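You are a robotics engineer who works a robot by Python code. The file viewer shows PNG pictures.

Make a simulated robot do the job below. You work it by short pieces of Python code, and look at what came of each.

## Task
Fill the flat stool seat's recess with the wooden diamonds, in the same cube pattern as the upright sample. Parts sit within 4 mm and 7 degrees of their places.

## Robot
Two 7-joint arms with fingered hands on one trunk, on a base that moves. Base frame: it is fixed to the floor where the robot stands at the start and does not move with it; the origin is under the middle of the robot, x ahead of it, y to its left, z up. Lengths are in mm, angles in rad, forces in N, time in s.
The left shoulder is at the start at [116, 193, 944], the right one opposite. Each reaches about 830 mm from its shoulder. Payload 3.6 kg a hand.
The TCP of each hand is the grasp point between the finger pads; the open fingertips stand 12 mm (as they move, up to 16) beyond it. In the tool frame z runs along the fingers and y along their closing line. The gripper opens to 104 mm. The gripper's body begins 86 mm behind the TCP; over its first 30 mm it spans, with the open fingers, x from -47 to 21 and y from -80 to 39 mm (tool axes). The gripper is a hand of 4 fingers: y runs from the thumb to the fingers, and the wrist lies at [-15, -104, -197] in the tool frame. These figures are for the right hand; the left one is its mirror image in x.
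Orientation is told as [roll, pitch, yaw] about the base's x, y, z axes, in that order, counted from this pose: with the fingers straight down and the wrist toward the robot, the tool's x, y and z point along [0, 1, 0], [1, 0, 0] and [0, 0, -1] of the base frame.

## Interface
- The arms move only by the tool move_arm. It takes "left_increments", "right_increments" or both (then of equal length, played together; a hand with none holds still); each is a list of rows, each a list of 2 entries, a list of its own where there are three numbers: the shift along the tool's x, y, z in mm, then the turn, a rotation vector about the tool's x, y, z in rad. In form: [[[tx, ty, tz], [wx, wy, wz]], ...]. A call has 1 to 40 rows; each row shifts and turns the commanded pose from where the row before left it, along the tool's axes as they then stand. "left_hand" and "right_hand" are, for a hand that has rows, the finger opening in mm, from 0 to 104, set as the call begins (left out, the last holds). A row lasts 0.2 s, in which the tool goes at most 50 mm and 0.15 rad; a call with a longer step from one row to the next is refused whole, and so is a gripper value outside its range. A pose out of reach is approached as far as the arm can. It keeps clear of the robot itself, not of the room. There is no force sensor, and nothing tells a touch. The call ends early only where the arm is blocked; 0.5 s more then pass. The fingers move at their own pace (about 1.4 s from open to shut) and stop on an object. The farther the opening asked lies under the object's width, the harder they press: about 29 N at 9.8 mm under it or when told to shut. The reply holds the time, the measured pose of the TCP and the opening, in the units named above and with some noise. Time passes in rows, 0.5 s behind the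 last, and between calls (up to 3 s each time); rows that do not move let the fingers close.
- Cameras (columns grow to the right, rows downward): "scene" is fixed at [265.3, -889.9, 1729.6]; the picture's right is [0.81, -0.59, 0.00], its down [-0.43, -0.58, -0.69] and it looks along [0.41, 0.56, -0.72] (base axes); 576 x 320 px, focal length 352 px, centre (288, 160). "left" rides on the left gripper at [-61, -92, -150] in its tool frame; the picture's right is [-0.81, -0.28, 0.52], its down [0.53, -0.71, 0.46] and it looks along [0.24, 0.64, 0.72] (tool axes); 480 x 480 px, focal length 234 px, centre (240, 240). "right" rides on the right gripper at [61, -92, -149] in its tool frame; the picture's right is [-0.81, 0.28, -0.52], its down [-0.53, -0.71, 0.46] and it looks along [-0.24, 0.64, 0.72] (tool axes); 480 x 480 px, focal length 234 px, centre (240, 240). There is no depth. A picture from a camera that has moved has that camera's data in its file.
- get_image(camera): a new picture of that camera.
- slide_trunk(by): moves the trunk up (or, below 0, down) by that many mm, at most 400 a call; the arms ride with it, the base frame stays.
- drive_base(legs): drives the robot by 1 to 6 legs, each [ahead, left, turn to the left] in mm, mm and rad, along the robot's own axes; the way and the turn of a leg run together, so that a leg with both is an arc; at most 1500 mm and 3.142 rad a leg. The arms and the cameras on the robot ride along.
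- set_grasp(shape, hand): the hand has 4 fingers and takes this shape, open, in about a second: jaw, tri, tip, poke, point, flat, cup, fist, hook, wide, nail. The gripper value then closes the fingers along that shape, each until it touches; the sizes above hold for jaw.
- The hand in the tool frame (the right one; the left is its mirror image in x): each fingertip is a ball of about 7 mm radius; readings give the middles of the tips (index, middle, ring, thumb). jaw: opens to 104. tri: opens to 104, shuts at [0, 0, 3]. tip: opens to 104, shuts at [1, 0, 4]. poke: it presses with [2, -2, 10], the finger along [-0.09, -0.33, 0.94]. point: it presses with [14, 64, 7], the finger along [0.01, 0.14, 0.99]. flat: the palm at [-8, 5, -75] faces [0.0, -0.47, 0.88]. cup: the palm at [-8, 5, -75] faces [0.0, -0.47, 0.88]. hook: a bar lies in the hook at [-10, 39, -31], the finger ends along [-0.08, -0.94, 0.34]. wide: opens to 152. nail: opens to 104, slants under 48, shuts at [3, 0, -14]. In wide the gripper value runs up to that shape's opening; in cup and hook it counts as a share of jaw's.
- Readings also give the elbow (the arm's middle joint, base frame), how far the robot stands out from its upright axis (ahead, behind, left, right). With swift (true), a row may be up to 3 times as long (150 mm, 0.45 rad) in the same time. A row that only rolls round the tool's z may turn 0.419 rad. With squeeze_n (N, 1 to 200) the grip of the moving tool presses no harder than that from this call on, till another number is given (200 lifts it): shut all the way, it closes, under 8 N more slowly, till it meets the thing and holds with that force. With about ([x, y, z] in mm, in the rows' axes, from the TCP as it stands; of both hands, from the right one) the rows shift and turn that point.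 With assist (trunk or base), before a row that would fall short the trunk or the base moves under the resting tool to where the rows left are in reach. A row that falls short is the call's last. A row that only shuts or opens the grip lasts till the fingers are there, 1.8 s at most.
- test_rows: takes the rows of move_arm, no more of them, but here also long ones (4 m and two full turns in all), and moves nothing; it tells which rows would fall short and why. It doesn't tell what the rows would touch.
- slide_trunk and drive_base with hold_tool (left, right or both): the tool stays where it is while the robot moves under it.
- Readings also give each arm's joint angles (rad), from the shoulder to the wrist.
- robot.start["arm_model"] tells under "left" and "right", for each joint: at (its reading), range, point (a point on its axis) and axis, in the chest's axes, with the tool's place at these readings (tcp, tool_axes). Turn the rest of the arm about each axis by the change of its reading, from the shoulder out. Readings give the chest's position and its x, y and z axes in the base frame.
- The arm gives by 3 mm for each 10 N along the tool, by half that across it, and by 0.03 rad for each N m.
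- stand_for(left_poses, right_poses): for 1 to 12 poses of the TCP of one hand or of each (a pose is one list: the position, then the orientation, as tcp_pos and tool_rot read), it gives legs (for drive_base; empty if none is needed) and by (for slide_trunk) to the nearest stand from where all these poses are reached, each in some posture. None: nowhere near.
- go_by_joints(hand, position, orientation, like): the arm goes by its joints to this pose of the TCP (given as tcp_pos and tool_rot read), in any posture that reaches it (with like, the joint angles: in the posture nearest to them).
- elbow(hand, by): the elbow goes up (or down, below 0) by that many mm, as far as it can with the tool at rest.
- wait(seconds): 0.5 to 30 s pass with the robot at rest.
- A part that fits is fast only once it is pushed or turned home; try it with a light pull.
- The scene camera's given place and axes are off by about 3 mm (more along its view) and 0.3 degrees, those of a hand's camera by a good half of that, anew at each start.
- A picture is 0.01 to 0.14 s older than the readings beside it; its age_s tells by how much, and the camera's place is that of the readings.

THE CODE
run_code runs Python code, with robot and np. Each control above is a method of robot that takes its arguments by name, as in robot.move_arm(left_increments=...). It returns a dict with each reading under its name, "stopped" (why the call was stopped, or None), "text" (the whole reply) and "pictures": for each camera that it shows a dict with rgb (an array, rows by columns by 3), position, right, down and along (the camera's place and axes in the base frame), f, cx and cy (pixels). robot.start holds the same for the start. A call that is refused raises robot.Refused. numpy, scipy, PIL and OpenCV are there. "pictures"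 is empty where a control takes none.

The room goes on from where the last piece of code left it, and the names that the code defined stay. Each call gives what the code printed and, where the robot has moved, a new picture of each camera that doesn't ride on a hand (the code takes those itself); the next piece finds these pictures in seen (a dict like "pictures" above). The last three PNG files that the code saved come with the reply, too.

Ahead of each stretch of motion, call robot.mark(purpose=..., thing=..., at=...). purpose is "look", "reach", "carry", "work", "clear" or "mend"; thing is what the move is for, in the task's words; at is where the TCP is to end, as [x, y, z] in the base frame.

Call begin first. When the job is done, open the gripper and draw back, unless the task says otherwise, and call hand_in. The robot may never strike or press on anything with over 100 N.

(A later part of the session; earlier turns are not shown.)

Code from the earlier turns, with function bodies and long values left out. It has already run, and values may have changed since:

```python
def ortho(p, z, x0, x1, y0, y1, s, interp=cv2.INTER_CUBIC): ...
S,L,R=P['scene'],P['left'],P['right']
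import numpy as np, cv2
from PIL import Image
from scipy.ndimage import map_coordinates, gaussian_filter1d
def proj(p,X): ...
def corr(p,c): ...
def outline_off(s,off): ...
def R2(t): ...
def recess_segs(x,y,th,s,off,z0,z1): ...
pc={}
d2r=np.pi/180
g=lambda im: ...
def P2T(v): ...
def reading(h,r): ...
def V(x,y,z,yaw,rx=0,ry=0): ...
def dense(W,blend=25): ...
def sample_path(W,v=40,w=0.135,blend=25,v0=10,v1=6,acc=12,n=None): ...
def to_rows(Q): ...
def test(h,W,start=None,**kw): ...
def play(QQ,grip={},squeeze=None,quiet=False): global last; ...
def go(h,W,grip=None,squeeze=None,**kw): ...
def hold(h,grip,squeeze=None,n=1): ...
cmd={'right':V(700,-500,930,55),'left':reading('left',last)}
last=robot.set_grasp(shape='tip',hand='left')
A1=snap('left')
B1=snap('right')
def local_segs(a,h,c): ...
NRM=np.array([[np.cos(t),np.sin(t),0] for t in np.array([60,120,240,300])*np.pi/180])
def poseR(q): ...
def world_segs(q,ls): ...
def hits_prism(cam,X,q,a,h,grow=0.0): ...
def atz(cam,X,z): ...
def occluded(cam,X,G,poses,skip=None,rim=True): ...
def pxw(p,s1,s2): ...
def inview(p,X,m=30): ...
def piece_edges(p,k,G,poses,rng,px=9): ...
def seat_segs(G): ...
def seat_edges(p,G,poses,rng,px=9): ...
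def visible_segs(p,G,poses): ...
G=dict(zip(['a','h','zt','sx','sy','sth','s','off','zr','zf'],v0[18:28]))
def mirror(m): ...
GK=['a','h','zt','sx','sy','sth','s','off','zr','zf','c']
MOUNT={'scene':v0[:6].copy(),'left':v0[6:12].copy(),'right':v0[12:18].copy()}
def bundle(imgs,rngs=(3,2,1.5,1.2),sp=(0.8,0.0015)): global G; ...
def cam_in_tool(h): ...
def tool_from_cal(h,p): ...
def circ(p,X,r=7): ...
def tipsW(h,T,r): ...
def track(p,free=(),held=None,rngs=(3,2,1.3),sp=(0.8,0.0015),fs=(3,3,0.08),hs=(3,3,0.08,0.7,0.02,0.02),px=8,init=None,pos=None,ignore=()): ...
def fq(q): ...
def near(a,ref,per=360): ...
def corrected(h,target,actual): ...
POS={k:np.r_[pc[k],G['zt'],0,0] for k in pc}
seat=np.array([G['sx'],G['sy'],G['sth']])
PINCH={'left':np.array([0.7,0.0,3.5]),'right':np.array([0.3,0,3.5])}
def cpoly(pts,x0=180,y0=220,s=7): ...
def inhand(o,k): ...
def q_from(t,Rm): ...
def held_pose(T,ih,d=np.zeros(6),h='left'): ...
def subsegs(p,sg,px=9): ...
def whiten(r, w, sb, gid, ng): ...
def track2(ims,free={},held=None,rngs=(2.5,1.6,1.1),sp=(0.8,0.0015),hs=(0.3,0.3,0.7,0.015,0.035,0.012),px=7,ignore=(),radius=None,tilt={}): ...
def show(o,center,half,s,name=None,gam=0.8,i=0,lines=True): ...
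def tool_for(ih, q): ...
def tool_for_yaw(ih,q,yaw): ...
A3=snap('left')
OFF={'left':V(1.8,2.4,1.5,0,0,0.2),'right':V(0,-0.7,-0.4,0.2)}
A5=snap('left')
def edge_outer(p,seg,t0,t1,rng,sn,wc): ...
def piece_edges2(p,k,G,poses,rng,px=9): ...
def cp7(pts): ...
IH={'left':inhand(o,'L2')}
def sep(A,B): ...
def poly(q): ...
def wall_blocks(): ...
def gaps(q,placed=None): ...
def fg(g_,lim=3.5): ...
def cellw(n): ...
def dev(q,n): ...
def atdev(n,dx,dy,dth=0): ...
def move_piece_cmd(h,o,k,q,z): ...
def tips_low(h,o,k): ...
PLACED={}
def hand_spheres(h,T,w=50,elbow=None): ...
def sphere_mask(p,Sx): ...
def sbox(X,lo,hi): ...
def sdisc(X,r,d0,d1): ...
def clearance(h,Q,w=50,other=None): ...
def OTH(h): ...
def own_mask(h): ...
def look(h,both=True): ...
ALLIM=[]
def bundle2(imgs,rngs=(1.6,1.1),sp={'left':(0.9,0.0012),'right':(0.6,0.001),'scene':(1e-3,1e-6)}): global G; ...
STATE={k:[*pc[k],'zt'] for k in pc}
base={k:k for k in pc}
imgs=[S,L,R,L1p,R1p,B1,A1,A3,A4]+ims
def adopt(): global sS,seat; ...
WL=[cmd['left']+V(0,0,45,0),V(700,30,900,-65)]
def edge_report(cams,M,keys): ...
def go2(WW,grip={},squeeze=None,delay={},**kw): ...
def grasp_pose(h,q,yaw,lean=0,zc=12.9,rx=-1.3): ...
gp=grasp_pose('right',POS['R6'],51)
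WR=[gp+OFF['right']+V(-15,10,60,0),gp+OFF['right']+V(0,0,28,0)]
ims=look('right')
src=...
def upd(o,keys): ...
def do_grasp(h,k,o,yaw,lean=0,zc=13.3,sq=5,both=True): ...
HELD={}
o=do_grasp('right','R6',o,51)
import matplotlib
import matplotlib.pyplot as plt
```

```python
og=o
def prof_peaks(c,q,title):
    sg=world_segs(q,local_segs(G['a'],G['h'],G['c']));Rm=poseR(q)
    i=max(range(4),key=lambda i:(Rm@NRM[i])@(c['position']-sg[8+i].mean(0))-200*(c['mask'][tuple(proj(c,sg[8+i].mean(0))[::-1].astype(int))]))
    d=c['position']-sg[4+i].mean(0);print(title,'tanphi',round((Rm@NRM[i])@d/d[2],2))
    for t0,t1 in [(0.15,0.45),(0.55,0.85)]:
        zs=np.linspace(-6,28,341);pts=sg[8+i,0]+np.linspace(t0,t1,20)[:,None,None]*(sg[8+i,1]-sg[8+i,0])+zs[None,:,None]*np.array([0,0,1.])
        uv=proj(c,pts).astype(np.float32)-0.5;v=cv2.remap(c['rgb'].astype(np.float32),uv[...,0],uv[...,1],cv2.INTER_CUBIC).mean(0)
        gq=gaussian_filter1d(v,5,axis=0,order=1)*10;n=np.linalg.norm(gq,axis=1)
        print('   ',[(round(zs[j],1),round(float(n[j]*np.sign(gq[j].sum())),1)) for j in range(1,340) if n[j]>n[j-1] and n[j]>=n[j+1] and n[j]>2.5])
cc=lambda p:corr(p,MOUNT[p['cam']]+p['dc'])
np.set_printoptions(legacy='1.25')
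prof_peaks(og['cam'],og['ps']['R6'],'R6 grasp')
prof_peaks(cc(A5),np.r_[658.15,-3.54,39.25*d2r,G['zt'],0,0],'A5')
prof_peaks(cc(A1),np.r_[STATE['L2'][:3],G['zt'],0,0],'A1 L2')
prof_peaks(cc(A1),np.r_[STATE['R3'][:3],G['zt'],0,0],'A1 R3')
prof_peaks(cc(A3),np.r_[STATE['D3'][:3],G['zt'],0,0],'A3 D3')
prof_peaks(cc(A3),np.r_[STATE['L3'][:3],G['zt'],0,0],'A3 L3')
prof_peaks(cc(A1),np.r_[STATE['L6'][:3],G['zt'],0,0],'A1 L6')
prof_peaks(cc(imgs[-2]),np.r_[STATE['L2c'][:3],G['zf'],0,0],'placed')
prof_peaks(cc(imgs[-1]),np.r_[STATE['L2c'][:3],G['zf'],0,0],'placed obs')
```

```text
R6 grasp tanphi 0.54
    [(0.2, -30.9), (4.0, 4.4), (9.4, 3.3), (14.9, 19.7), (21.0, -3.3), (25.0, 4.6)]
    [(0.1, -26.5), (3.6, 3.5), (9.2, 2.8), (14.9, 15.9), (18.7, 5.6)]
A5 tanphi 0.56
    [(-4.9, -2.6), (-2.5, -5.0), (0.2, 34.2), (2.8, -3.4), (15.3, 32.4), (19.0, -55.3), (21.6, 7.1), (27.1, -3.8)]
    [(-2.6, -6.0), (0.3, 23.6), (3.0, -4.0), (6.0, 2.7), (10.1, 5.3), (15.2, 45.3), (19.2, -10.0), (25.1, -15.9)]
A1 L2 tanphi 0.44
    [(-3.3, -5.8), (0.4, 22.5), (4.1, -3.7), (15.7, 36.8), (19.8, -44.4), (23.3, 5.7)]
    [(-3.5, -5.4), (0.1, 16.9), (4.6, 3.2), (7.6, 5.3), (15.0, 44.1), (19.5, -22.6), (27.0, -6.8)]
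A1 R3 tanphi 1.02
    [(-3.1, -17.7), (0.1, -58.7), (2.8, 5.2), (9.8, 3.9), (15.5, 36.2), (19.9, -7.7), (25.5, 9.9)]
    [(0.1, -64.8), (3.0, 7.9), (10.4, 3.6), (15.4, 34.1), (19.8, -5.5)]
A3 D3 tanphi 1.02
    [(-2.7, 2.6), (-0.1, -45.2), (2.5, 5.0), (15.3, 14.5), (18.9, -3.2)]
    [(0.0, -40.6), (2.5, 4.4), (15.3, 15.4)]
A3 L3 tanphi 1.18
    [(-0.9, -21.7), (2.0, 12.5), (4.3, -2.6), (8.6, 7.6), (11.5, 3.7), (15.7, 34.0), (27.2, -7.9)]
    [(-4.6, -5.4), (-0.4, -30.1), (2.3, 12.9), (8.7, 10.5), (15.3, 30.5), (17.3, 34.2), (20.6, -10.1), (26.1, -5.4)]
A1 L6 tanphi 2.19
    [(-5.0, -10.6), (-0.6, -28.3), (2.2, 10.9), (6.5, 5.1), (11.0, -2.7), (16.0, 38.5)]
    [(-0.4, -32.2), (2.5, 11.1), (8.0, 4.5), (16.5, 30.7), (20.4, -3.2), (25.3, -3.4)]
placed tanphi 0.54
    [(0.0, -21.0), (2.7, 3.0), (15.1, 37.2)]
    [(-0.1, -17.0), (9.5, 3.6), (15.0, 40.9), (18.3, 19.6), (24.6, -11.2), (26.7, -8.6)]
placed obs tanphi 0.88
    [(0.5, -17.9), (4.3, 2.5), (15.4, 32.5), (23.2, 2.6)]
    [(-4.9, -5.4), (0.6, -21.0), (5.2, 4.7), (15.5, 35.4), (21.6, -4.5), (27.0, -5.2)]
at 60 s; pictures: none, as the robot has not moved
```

```python
exec(open('bun2.py').read().replace("sb=M[first,5]","sb=M[first,5];sb=np.where(sb>0.24,sb*2,sb)").replace("(g['c']-1.1)/0.3","(g['c']-1.5)/0.01,(g['h']-16.55)/0.01").replace('max_nfev=10','max_nfev=25'))
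G['h']=16.55;G['c']=1.5
hov=ALLIM[2:4]
for p in hov: p['state']=dict(base,L2='L2c')
imgs=imgs+hov
cams,poses,M=bundle2(imgs,rngs=(1.5,1.1))
for k in pc:
    if k not in('L2','R6'): POS[k][:3]=STATE[k][:3]
POS['L2'][:3]=STATE['L2c'][:3];adopt();print(dev(POS['L2'],'NE.L'))
keys=sorted({k for p in imgs for k in p['state'].values()});edge_report(cams,M,keys)
o=track2(ALLIM[4:6],free={'R6':(2,0.03)},px=5);IH['right']=inhand(o,'R6');print(IH['right'][0],o['res']['R6'],(cmd['right']-o['tool']).round(2));upd(o,['R6'])
for dx,dy in [(0,0),(-3,0),(-5,2),(-6,2.5)]: print(dx,dy,fg(gaps(atdev('NE.R',dx,dy)),5))
```

```text
2091 0.16 {'a': 41.265, 'h': 16.555, 'zt': 801.514, 'sx': 633.566, 'sy': -240.561, 'sth': 0.03, 's': 42.036, 'off': 0.061, 'zr': 825.037, 'zf': 816.687, 'c': 1.497}
scene [-1.7935  0.7005 -0.37    0.0004 -0.0015  0.0002]
left [-0.0387 -1.2426  2.3693  0.0016 -0.0009  0.0009]
right [ 1.1775 -1.5825  0.3639  0.0024  0.0026  0.0032]
dc rms [0.5038 0.4423 0.5566 0.0004 0.0006 0.0005]
[-2.01286538  0.09565202 -1.01906688]
('D', 'B') 142 0.07 0.18
('D', 'T') 50 0.08 0.22
('D', 'Ufar') 146 -0.02 0.29
('D', 'Unear') 192 -0.27 0.67
('D', 'V') 40 -0.11 0.18
('L', 'B') 98 0.07 0.33
('L', 'T') 47 0.12 0.18
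('L', 'Ufar') 116 0.0 0.28
('L', 'Unear') 154 -0.17 0.37
('L', 'V') 36 0.07 0.33
('R', 'B') 124 -0.02 0.16
('R', 'T') 59 0.04 0.17
('R', 'Ufar') 85 -0.07 0.14
('R', 'Unear') 171 -0.22 0.41
('R', 'V') 28 -0.11 0.16
('seat', 'bot') 201 -0.02 0.11
('seat', 'tophid') 186 -0.01 0.22
('seat', 'topvis') 216 -0.0 0.11
[ 1.16789577 -2.14473947 15.55518529] 0.11708274699458897 [ 0.03 -0.4   0.57 -0.18  0.24  0.2 ]
0 0 NE.L:-1.58 w11:0.39 w12:0.39 w13:0.73
-3 0 NE.L:1.02 w11:0.39 w12:0.39 w13:3.33
-5 2 NE.L:1.80 w11:2.39 w12:2.39
-6 2.5 NE.L:2.44 w11:2.89 w12:2.89
at 60 s; pictures: none, as the robot has not moved
```

```python
src=r'''
def pdist(Pg,x): return max(0.,-cv2.pointPolygonTest(Pg.astype(np.float32),(float(x[0]),float(x[1])),True))
def release_z(h,ih,qs,yaw,margin=1.0,r=7.3):
    zmin=G['zf'];out=(outline_off(G['s'],G['off'])@R2(G['sth']).T+[G['sx'],G['sy']]).astype(np.float32)
    for q in qs:
        T=P2T(tool_for_yaw(ih,[q[0],q[1],q[2],0.],yaw))
        for i,sg in ((0,1),(3,-1)):
            for dy in (0,3,6.5):
                X=T[0]+T[1]@(np.array(last[h+'_fingertips'][i])+[0,sg*dy,0])
                for d,top in [(pdist(poly(POS[k]),X),G['zf']+G['h']) for k in PLACED]+[(max(0.,cv2.pointPolygonTest(out,(float(X[0]),float(X[1])),True)),G['zr'])]:
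                    d=max(0,d-1.0)
                    if d<r: zmin=max(zmin,top+np.sqrt(r*r-d*d)+margin-X[2])
    return zmin
def carry(h,o,q,yaw,vias=(),zh=None,zl=None,dry=False,blend=None,other=None):
    k=HELD[h];zh=zh or G['zf']+G['h']+5
    hv=corrected(h,tool_for_yaw(IH[h],[q[0],q[1],q[2],zh],yaw),o['tool']);hv[3]=near(hv[3],yaw);hv[:3]+=DOFF[h]
    up=cmd[h].copy();up[2]=zl or hv[2]+12;mid=hv.copy();mid[2]=hv[2]+9
    W=[up]+[np.array(v,float) for v in vias]+[mid,hv];bl=blend or [28]+[60]*len(vias)+[18]
    Q=sample_path([cmd[h]]+W,blend=bl,v0=5)
    print('clear',clearance(h,Q,36,[cmd[OTH(h)]] if other is None else other))
    t=robot.test_rows(**{h+'_increments':to_rows(Q)})['text']
    if dry or not t.startswith('every row'): print(t);return None
    robot.mark(purpose='carry',thing=NAME[k[0]],at=[float(q[0]),float(q[1]),840.])
    play({h:Q} if other is None else {h:Q,OTH(h):other});POS.pop(k,None)
    if last[h+'_width']<20: raise RuntimeError('lost the piece')
    return see_held(h)
def see_held(h,hs=(0.35,0.5,0.5,0.012,0.025,0.012),fs=0.5,ims=None,ih=None):
    k=HELD[h];ims=ims or look(h);fr={kk:(fs,0.012) for kk in PLACED if np.hypot(*(POS[kk][:2]-cmd[h][:2]))<75}
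    o=track2(ims,free=fr,held=(k,ih or IH[h]),hs=hs);o['ims']=ims;upd(o,fr);q=o['ps'][k]
    print('held',k,'dev',dev(q,CELL[k]).round(2),'z-zf',round(q[3]-G['zf'],2),'tilt',np.degrees(q[4:]).round(1),'d',np.r_[o['d'][:3],np.degrees(o['d'][3:])].round(2),'n',o['n'][k],'res',round(o['res'][k],2),'off',(cmd[h]-o['tool']).round(2))
    print('   gaps',fg(gaps(q)),'| nb',{PLACED[kk]:dev(POS[kk],PLACED[kk]).round(1).tolist() for kk in fr})
    return o
def pic(o,k,name='a.png',lines=True):
    c=o['ps'][k][[0,1,3]]+[0,0,10];a=[show(o,c,75,6,lines=lines)]
    if len(o['cams'])>1:
        d=(c-o['cams'][1]['position'])@o['cams'][1]['along'];hf=int(np.clip(75*200/d*1.1,25,75))
        a.append(cv2.resize(show(o,c,hf,int(np.ceil(450/hf)),i=1,lines=lines),(900,900),interpolation=cv2.INTER_AREA))
    Image.fromarray(np.hstack(a)).save(name)
'''
open('act2.py','w').write(src);exec(src)
G['a']=41.15
NAME={'L':'light wooden diamond','D':'dark wooden diamond','R':'red wooden diamond'}
DOFF={'left':np.array([-1.5,0,0]),'right':np.zeros(3)};CELL={'L2':'NE.L','R6':'NE.R'}
qe=atdev('NE.R',-5.5,2.3);qf=atdev('NE.R',0,0)
print(release_z('right',IH['right'],[qe,qf],92)-G['zf'])
o=carry('right',o,qe,92)
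if o: pic(o,'R6')
```

```text
4.2757669179082995
clear {'board': 46}
right t=62.8 rows=13 cmd=[ 683.3 -290.   854.4   92.1   -1.1    0.1] err=[-0.7 -0.4 -0.  -0.1 -0.1 -0.3] w=32.3 tips=[0.1, 22.3, 4.4],[0.3, -23.9, 2.5] elb=[506.6, -610.6, 1017.5] q4=1.923
held R6 dev [-6.65  2.81 -0.26] z-zf 22.04 tilt [0.1 0. ] d [-0.14  0.01 -0.05 -0.02  0.02  0.02] n [35, 12] res 0.15 off [ 1.31 -0.83  0.13  0.07  0.34  0.17]
   gaps NE.L:2.42 w11:3.27 w12:3.11 | nb {'NE.L': [-2.5, -0.2, -1.3]}
at 63 s; pictures: scene, a.png
```

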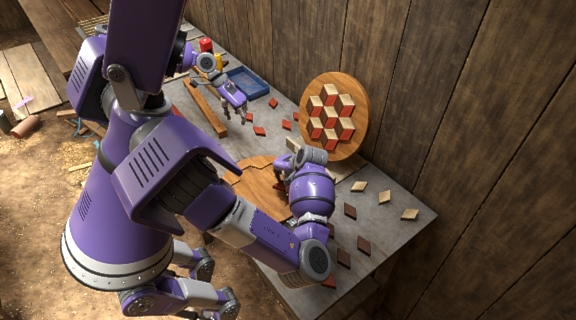

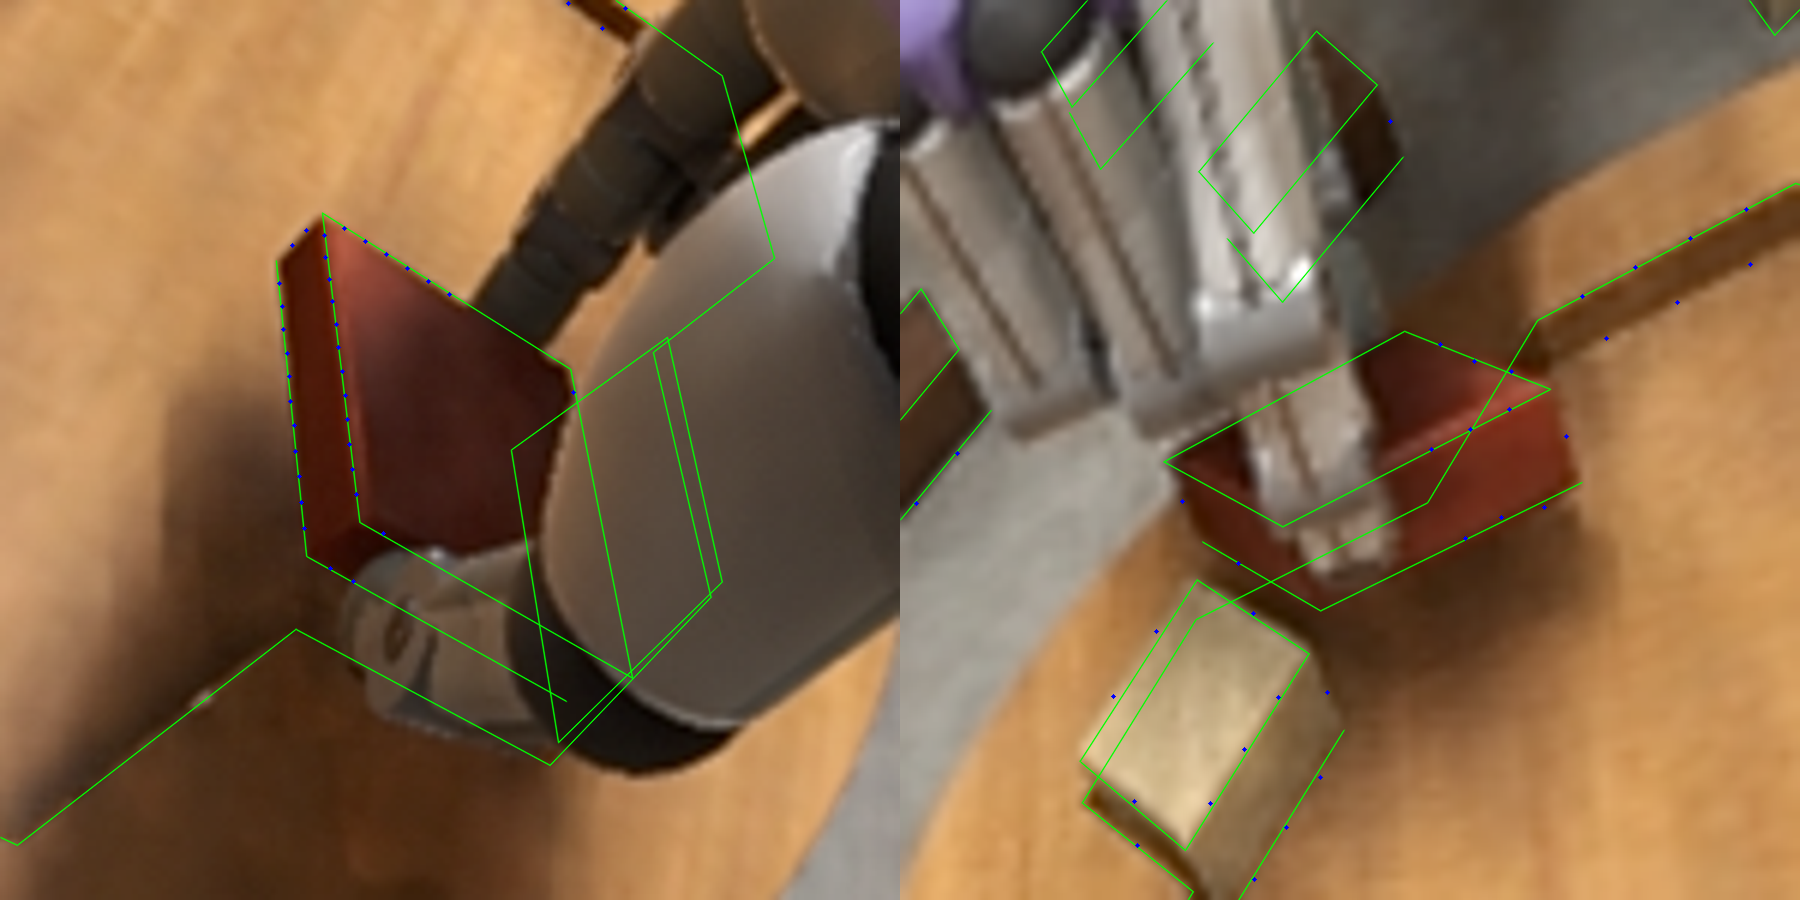

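```python
src=r'''
def insert(h,o,steps,v=6,see=True):
    """steps: list of (planar pose, bottom height)"""
    k=HELD[h];W=[move_piece_cmd(h,o,k,q,z) for q,z in steps]
    Q=[cmd[h][None]]
    for i,w in enumerate(W):
        a=Q[-1][-1];d=np.linalg.norm((w-a)[:3]);vert=abs(w[2]-a[2])>0.7*d
        Q.append(sample_path([a,w],v=v if vert else 3,v0=4 if vert else 2,v1=2,acc=3)[1:])
    play({h:np.concatenate(Q)})
    return see_held(h,hs=(0.35,0.5,0.5,0.015,0.04,0.015),fs=1.2) if see else None
def release(h,o,w=46):
    k=HELD.pop(h);robot.mark(purpose='clear',thing=NAME[k[0]],at=[float(x) for x in cmd[h][:3]+[0,0,30]])
    hold(h,w);POS[k]=np.r_[o['ps'][k][:3],G['zf'],0,0];PLACED[k]=CELL[k]
    return see_placed(h,k,ref=o['ps'][k])
def see_placed(h,k,ref=None,ims=None):
    ims=ims or look(h);fr={kk:((1.5,0.03) if kk==k else (0.6,0.012)) for kk in PLACED if np.hypot(*(POS[kk][:2]-POS[k][:2]))<75}
    o=track2(ims,free=fr,px=5,rngs=(3,2,1.2));o['ims']=ims;upd(o,fr);q=POS[k]
    print('placed',k,PLACED[k],'dev',dev(q,PLACED[k]).round(2),'shift',None if ref is None else (dev(q,PLACED[k])-dev(ref,PLACED[k])).round(2),'n',o['n'][k],'res',round(o['res'][k],2),'sd',o['sd'][k].round(2))
    print('   gaps',fg(gaps(q,[x for x in PLACED if x!=k])),'| nb',{PLACED[kk]:dev(POS[kk],PLACED[kk]).round(1).tolist() for kk in fr if kk!=k})
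    return o
'''
open('act3.py','w').write(src);exec(src)
zr_=G['zf']+4.5
o=insert('right',o,[(atdev('NE.R',-6,2.3),zr_+1.5),(atdev('NE.R',-3,0.4),zr_),(atdev('NE.R',0.2,-0.1),zr_)])
pic(o,'R6')
```

```text
right t=64.6 rows=8 cmd=[ 690.2 -292.7  836.9   92.3   -1.1    0.1] err=[ 0.  -0.2  0.3 -0.2  0.3  0.1] w=32.3 tips=[0.1, 22.3, 4.4],[1.1, -24.2, 2.2] elb=[507.3, -607.7, 1013.7] q4=1.855
held R6 dev [-1.13 -0.09 -0.99] z-zf 5.4 tilt [0.1 1.5] d [ 0.21 -0.06  0.03 -0.48  1.17  0.97] n [33, 11] res 0.23 off [ 1.93 -0.89 -0.82  0.13 -0.06 -0.14]
   gaps NE.L:0.18 w11:0.51 w12:-0.17 w13:1.96 | nb {'NE.L': [-1.5, -0.6, -1.0]}
at 65 s; pictures: scene, a.png
```

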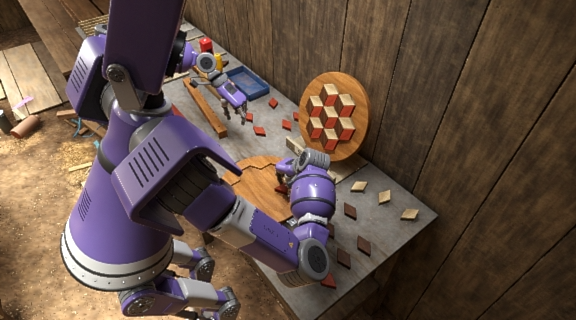

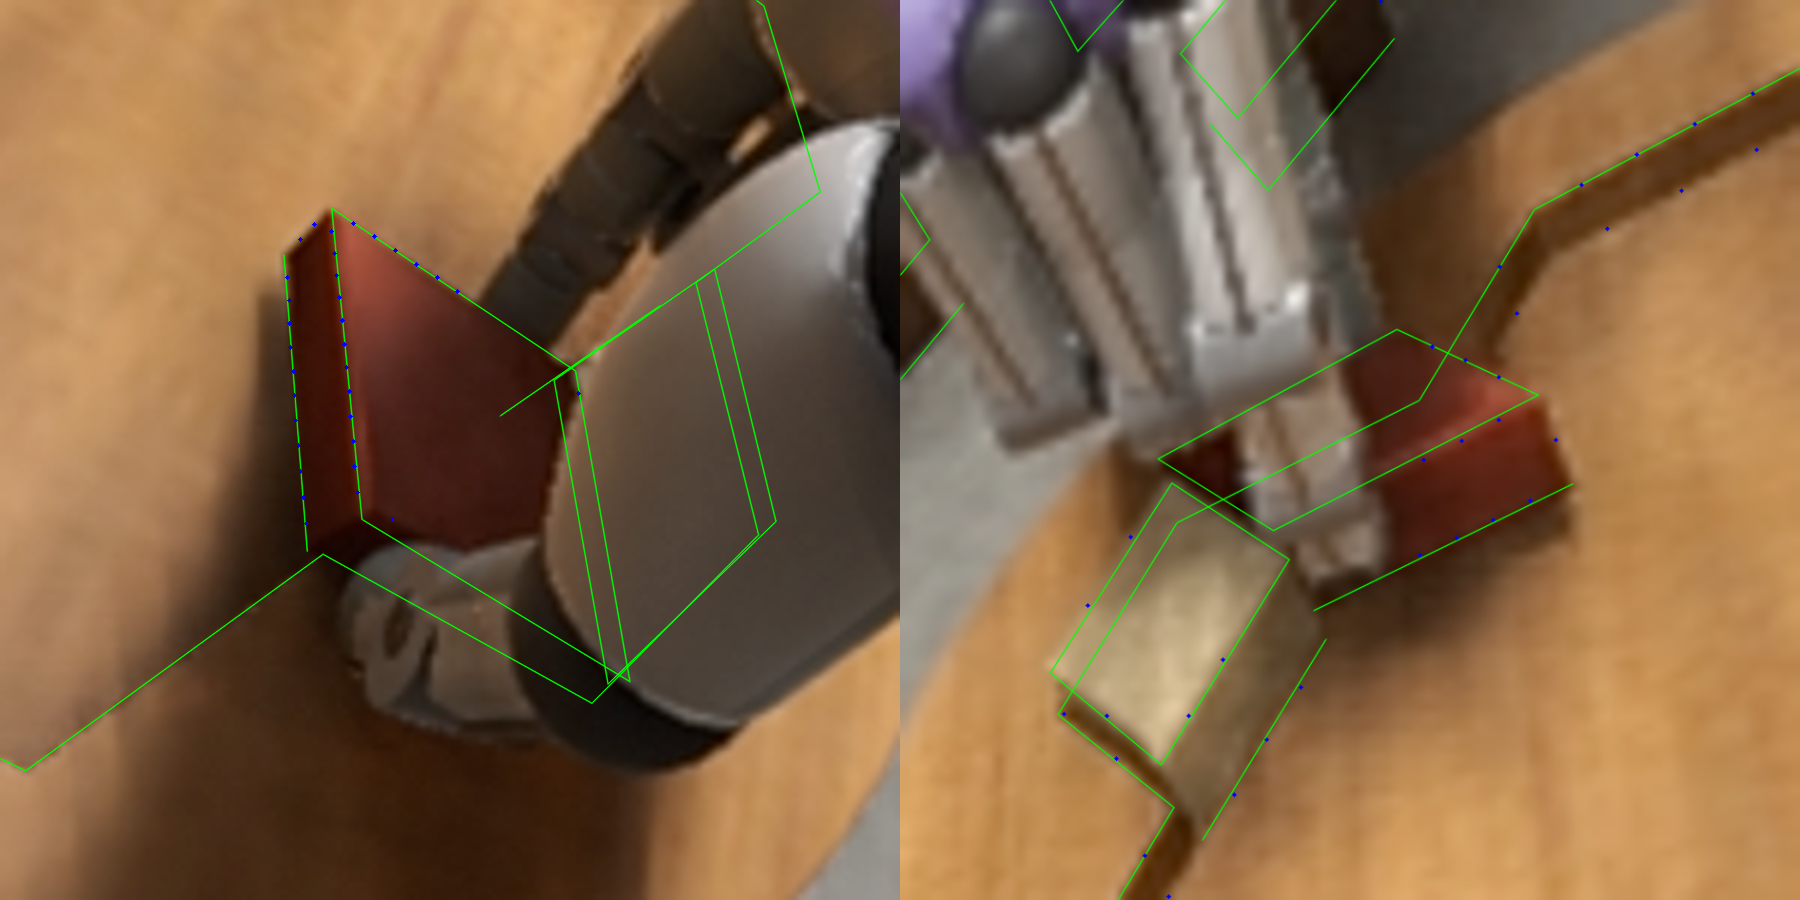

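```python
o=insert('right',o,[(atdev('NE.R',0.5,0.3,-0.2),o['ps']['R6'][3])])
pic(o,'R6')
```

```text
right t=65.1 rows=1 cmd=[ 691.8 -292.3  836.9   93.1   -1.1    0.1] err=[-0.6 -1.7 -0.3  0.1 -0.  -0.1] w=31.9 tips=[0.1, 22.3, 4.4],[1.1, -24.2, 2.2] elb=[510.9, -609.0, 1016.1] q4=1.845
held R6 dev [ 0.65 -0.31 -0.11] z-zf 5.2 tilt [0.2 1.3] d [ 0.02 -0.08  0.09 -0.53  0.81  0.56] n [31, 10] res 0.19 off [ 2.01 -0.28 -0.68  0.45 -0.06 -0.24]
   gaps NE.L:-0.87 w11:0.77 w12:0.07 w13:0.11 | nb {'NE.L': [-0.7, -0.6, -0.7]}
at 65 s; pictures: scene, a.png
```

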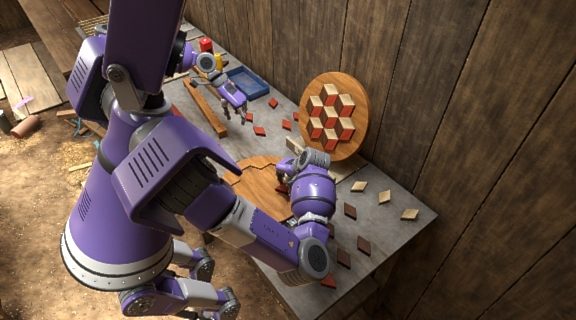

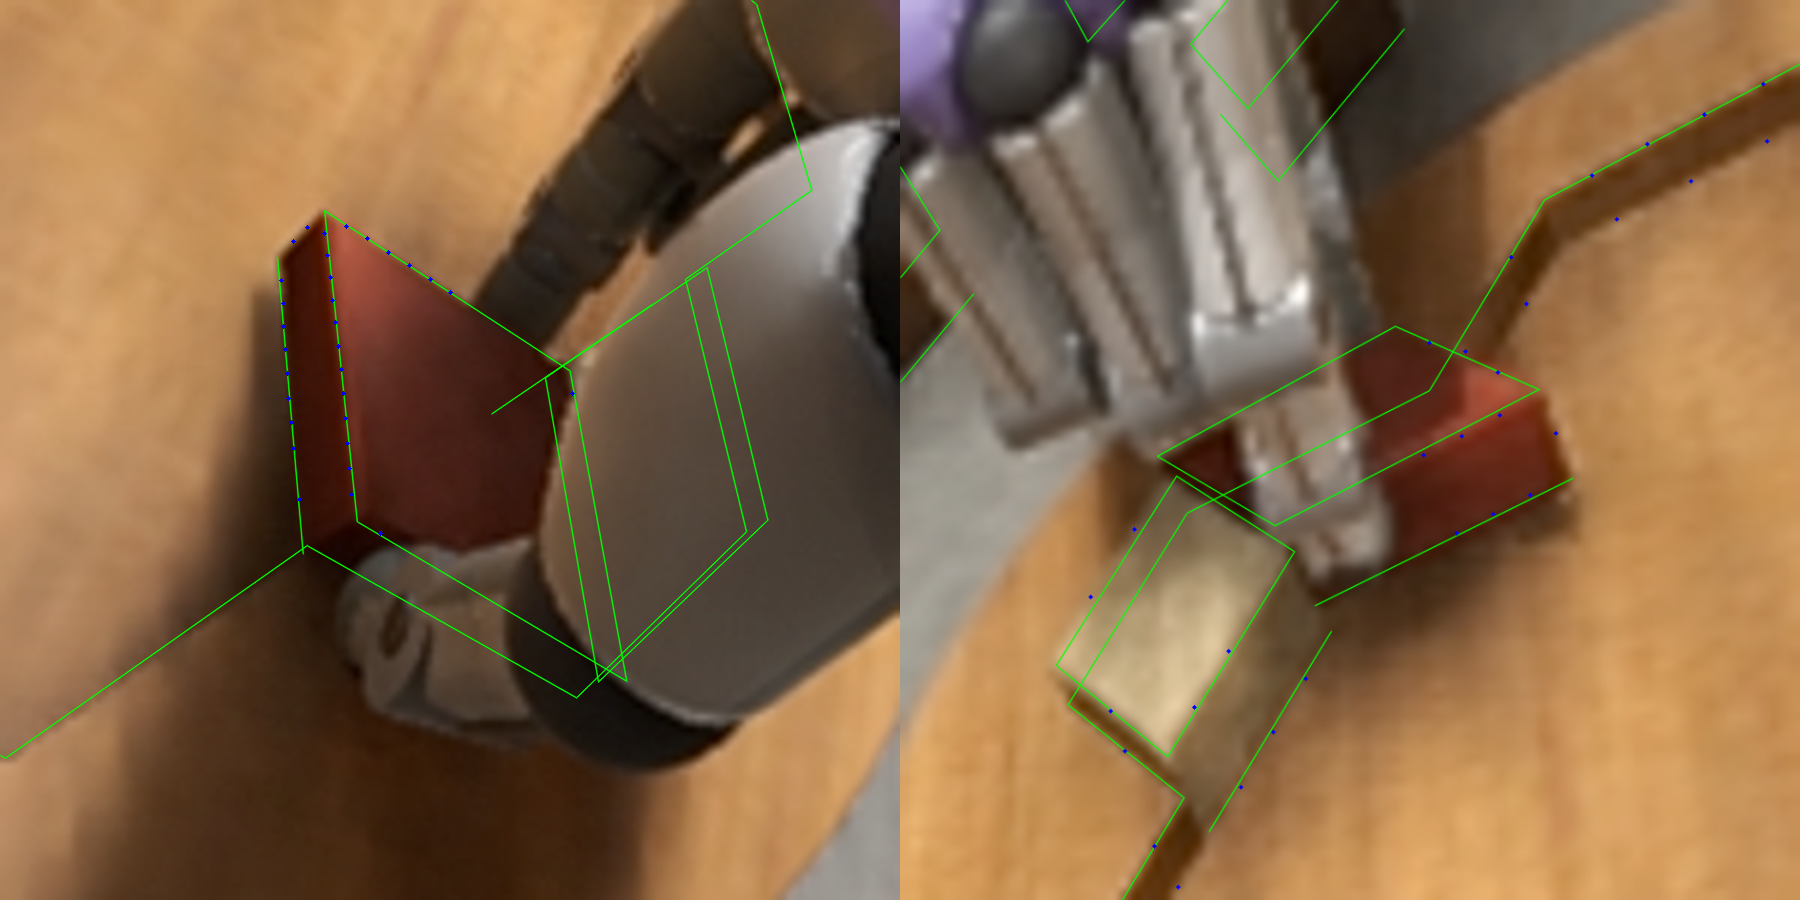

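```python
o=release('right',o);print((cmd['right']-o['tool']).round(2));pic(o,'R6')
```

```text
right t=66.6 rows=1 cmd=[ 691.8 -292.3  836.9   93.1   -1.1    0.1] err=[ 0.4 -1.2  1.1  0.1 -0.  -0.1] w=47.1 tips=[0.5, 30.1, 4.8],[0.2, -32.8, 3.2] elb=[509.6, -607.4, 1013.2] q4=1.843
placed R6 NE.R dev [ 0.73  1.   -0.07] shift [0.09 1.31 0.05] n [30, 9] res 0.21 sd [0.22 0.25 0.  ]
   gaps NE.L:-1.18 w11:1.50 w12:1.41 w13:0.69 | nb {'NE.L': [-0.5, -0.5, -0.3]}
[ 0.87 -0.23 -0.39 -0.    0.11  0.01]
at 67 s; pictures: scene, a.png
```

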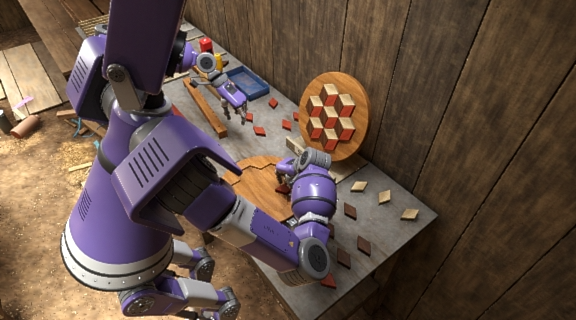

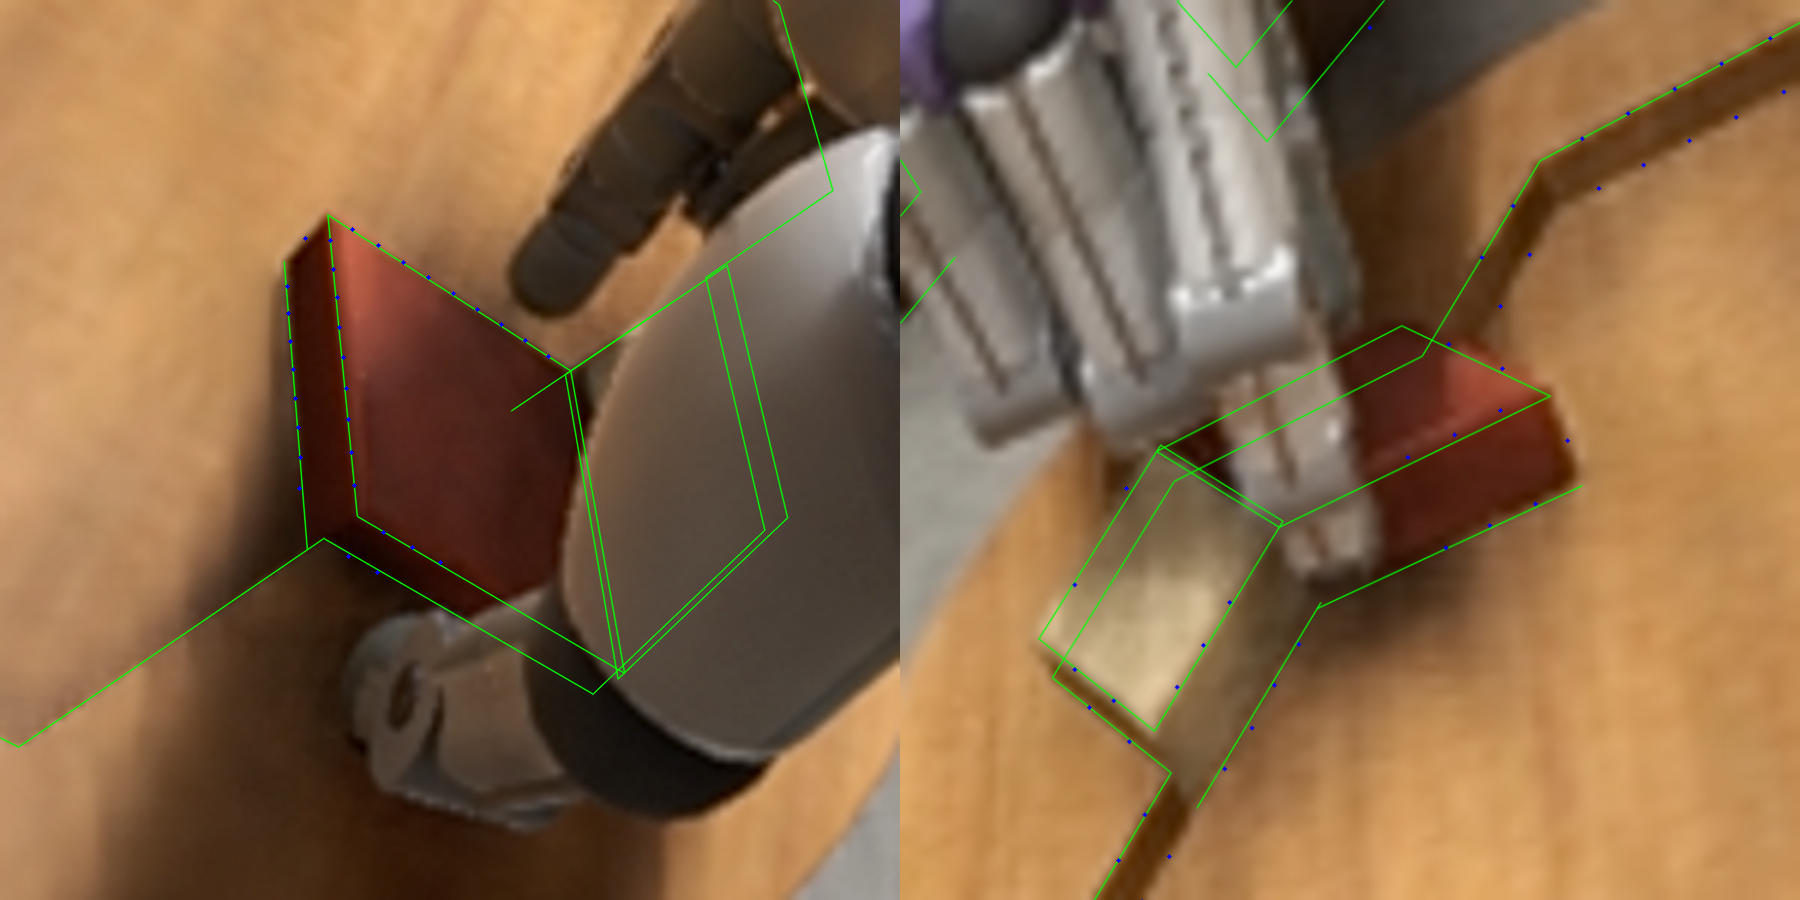

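```python
def flat_check(k,ims):
    oo=track2(ims,tilt={k:(2,2,0.04,2.5,0.08,0.08)},px=5);q=oo['ps'][k]
    print('flat?',k,'dev',dev(q,PLACED[k]).round(2),'z-zf',round(q[3]-G['zf'],2),'tilt',np.degrees(q[4:]).round(1),'sd',np.r_[oo['sd'][k][3],np.degrees(oo['sd'][k][4:])].round(2),'res',round(oo['res'][k],2));return oo
oo=flat_check('R6',o['ims']);oo=flat_check('L2',o['ims']);oo=flat_check('L2',imgs[-4:-2])
pic(o,'R6',lines=False)
```

```text
flat? R6 dev [0.65 1.26 0.56] z-zf 0.09 tilt [1.  0.9] sd [0.38 0.75 0.64] res 0.13
flat? L2 dev [ 0.    0.1  -0.16] z-zf 1.0 tilt [-0.8 -1.7] sd [0.6  1.15 1.94] res 0.36
flat? L2 dev [-2.02  0.34 -0.62] z-zf 0.56 tilt [ 0.3 -0.5] sd [0.69 1.   1.24] res 0.39
at 67 s; pictures: a.png
```

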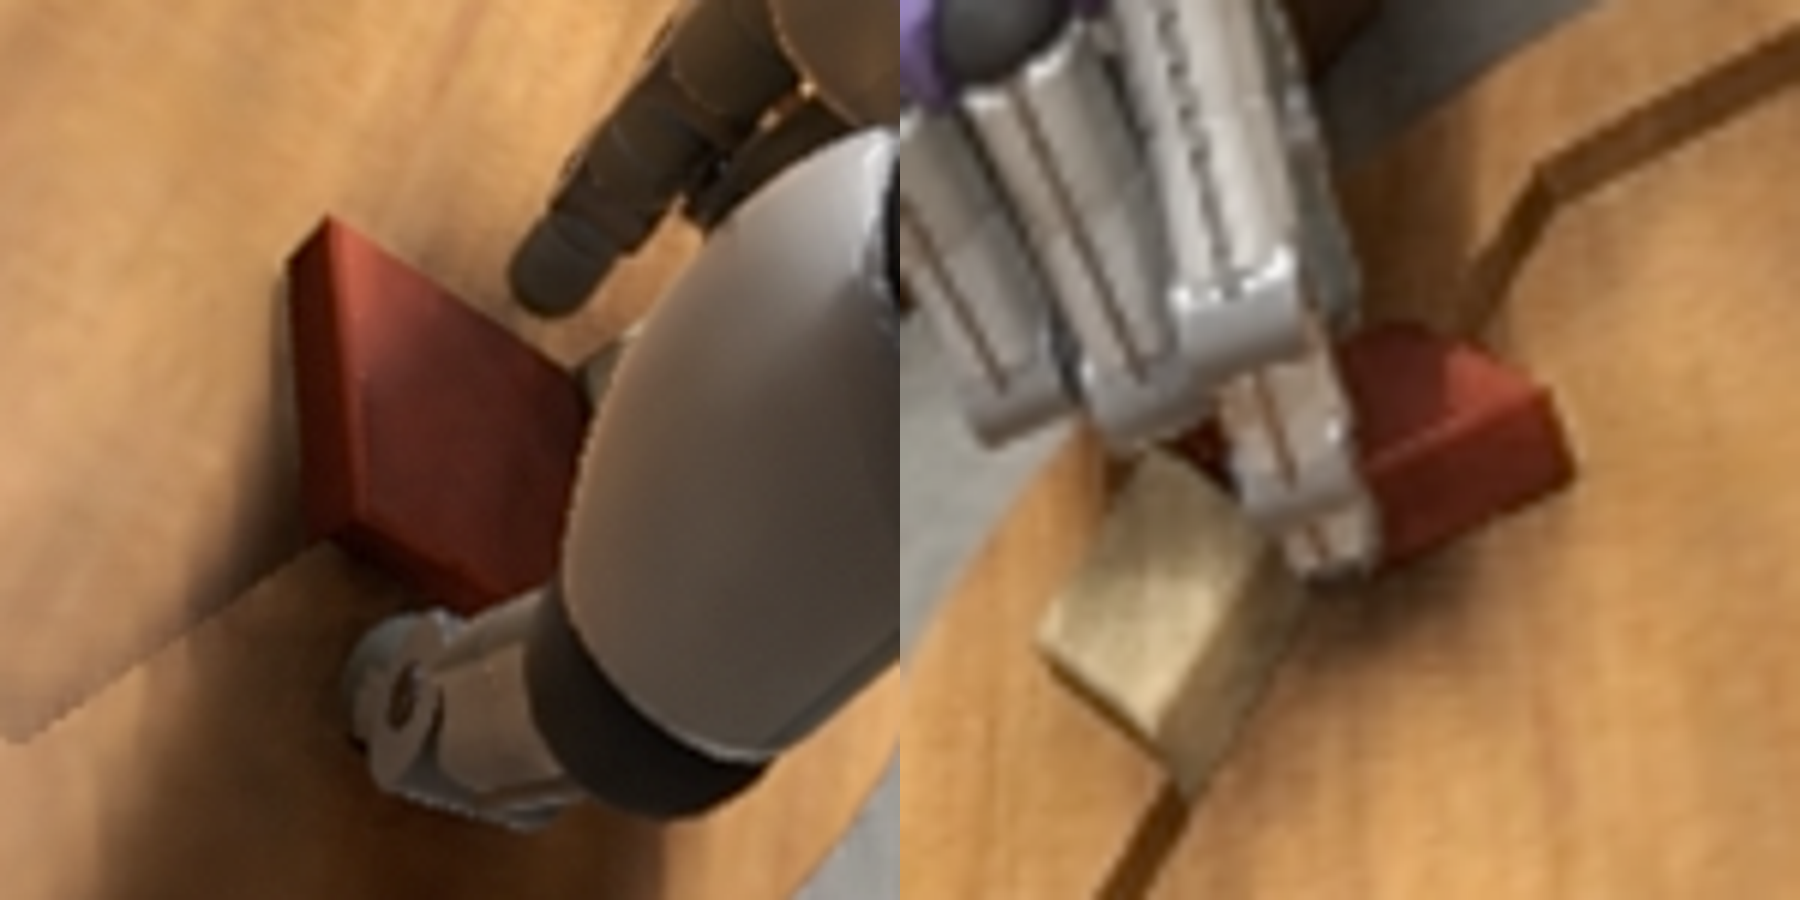

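```python
def hp(im,s=6):
    a=np.log(im.astype(np.float32).mean(2)+8);return cv2.GaussianBlur(a,(0,0),1.2)-cv2.GaussianBlur(a,(0,0),s)
def zscan(c1,c2,box,z0,label):
    zs=np.arange(z0-3,z0+3.01,0.25);sc=[]
    for z in zs:
        a,b=hp(ortho(c1,z,*box,1.0)),hp(ortho(c2,z,*box,1.0));a=a[5:-5,5:-5];b=b[5:-5,5:-5]
        sc.append(np.corrcoef(a.ravel(),b.ravel())[0,1])
    sc=np.array(sc);i=sc.argmax();j=slice(max(0,i-4),i+5);pp=np.polyfit(zs[j]-z0,sc[j],2)
    print(label,round(z0-pp[1]/2/pp[0],2),sc.max().round(2),sc.min().round(2))
cA1,cA3,cB1,cH,cO=cc(A1),cc(A3),cc(B1),cc(hov[0]),cc(hov[1]);cL=cc(L)
zscan(cA3,cB1,(600,700,-320,-180),816.7,'floor A3/B1')
zscan(cA3,cO,(600,700,-320,-180),816.7,'floor A3/obs')
zscan(cA1,cB1,(560,700,-310,-170),816.7,'floor A1/B1')
zscan(cA3,cB1,(650,790,-450,-392),801,'table A3/B1')
zscan(cA3,cH,(740,790,-540,-400),801,'table A3/H')
zscan(cB1,cH,(630,800,-555,-520),801,'table B1/H')
zscan(cA1,cL,(500,590,-95,-45),801,'table A1/L')
zscan(cA1,cO,(490,600,-100,-50),801,'table A1/O')
zscan(cA3,cB1,(600,690,-385,-352),825,'rim A3/B1')
# specks on the table
a=np.hstack([ortho(c,801,560,800,-560,-380,4) for c in (cA3,cB1,cH)]);Image.fromarray(g(a)).save('a.png')
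```

```text
floor A3/B1 813.64 0.12 0.06
floor A3/obs 818.89 0.16 0.01
floor A1/B1 816.26 0.97 0.5
table A3/B1 800.27 0.9 0.71
table A3/H 799.87 0.86 0.51
table B1/H 795.61 0.16 0.03
table A1/L 800.59 0.96 0.65
table A1/O 801.05 0.04 0.01
rim A3/B1 825.29 0.08 0.05
at 67 s; pictures: none, as the robot has not moved
```

```python
G['zw']=G['zf'];G['zf']=G['zt']+16.05;GK=GK+['zw']
def seat_segs(G): return recess_segs(G['sx'],G['sy'],G['sth'],G['s'],G['off'],G['zw'],G['zr'])
exec(open('bun2.py').read().replace("sb=M[first,5]","sb=M[first,5];sb=np.where(sb>0.24,sb*2,sb)").replace("(g['c']-1.1)/0.3","(g['c']-1.5)/0.01,(g['h']-16.55)/0.01,(g['zf']-g['zt']-16)/0.15").replace('max_nfev=10','max_nfev=25'))
adopt();oo=see_placed('right','R6',ims=o['ims'])
src=r'''
def reach(h,k,yaw,lean=0,vias=(),zl=None,dry=False,other=None,blend=None,hover=(0,0,28),grip=50,og=None):
    gp=grasp_pose(h,POS[k],yaw,lean,13.3);hv=gp+OFF[h]+V(*hover,0)
    up=cmd[h].copy();up[2]=zl or max(cmd[h][2]+18,862);mid=hv.copy();mid[2]=hv[2]+14
    W=([up] if cmd[h][2]<858 else [])+[np.array(v,float) for v in vias]+[mid,hv];bl=blend or ([14] if cmd[h][2]<858 else [])+[60]*len(vias)+[25]
    Q=sample_path([cmd[h]]+W,blend=bl)
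    print('clear',clearance(h,np.r_[Q,[gp]],50,[cmd[OTH(h)]] if other is None else other))
    t=robot.test_rows(**{h+'_increments':to_rows(np.r_[Q,[gp+OFF[h]]])})['text']
    if dry or not t.startswith('every row'): print(t);return None
    robot.mark(purpose='reach',thing=NAME[k[0]],at=[float(x) for x in gp[:3]])
    play({h:Q} if other is None else {h:Q,OTH(h):other},{h:grip} if og is None else {h:grip,OTH(h):og})
    return see_table(h,k)
def see_table(h,k,fs=(2,0.05)):
    ims=look(h);fr={k:fs};fr.update({kk:(0.4,0.008) for kk in PLACED});o=track2(ims,free=fr,rngs=(3,2,1.2));o['ims']=ims
    print('hover',k,fq(o['ps'][k]),'n',o['n'][k],'res',round(o['res'][k],2),'off',(cmd[h]-o['tool']).round(2))
    return o
def report(o=None):
    ps=o['ps'] if o else POS
    for k,n in PLACED.items(): print('  ',n.ljust(5),k,dev(ps[k],n).round(1),(o['n'][k],round(o['res'][k],2)) if o else '')
'''
open('act4.py','w').write(src);exec(src)
OFF['right']=V(0.3,-0.8,0.2,0,0.2,0.15);PINCH['right']=np.array([0.5,-1.3,3.5])
o=reach('right','D1',22)
if o: report(o);pic(o,'D1');show(o,POS['R6'][[0,1,3]],45,10,'b.png',i=1)
```

```text
placed R6 NE.R dev [ 0.67  0.7  -0.05] shift None n [30, 9] res 0.13 sd [0.21 0.24 0.  ]
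   gaps NE.L:-0.83 w11:1.31 w12:1.12 w13:0.59 | nb {'NE.L': [-0.5, -0.3, -0.2]}
clear {'board': 19, 'stand': 50}
right t=69.7 rows=13 cmd=[ 809.7 -476.9  846.5   20.    -1.1    0.2] err=[ 1.  -0.1 -2.1  0.2  0.3  0.1] w=50.0 tips=[-0.3, 32.5, 4.2],[-0.1, -34.2, 2.8] elb=[453.6, -658.2, 1023.9] q4=1.826
hover D1 (808.29,-476.19) th=79.89 z=801.51 n [25, 8] res 0.11 off [-0.41  0.41  0.74  0.01 -0.18 -0.01]
   NE.L  L2 [-0.4 -0.3  0.1] ([0, 9], 0.33)
   NE.R  R6 [ 0.5  0.6 -0.1] ([0, 12], 0.27)
at 70 s; pictures: scene, a.png, b.png
```

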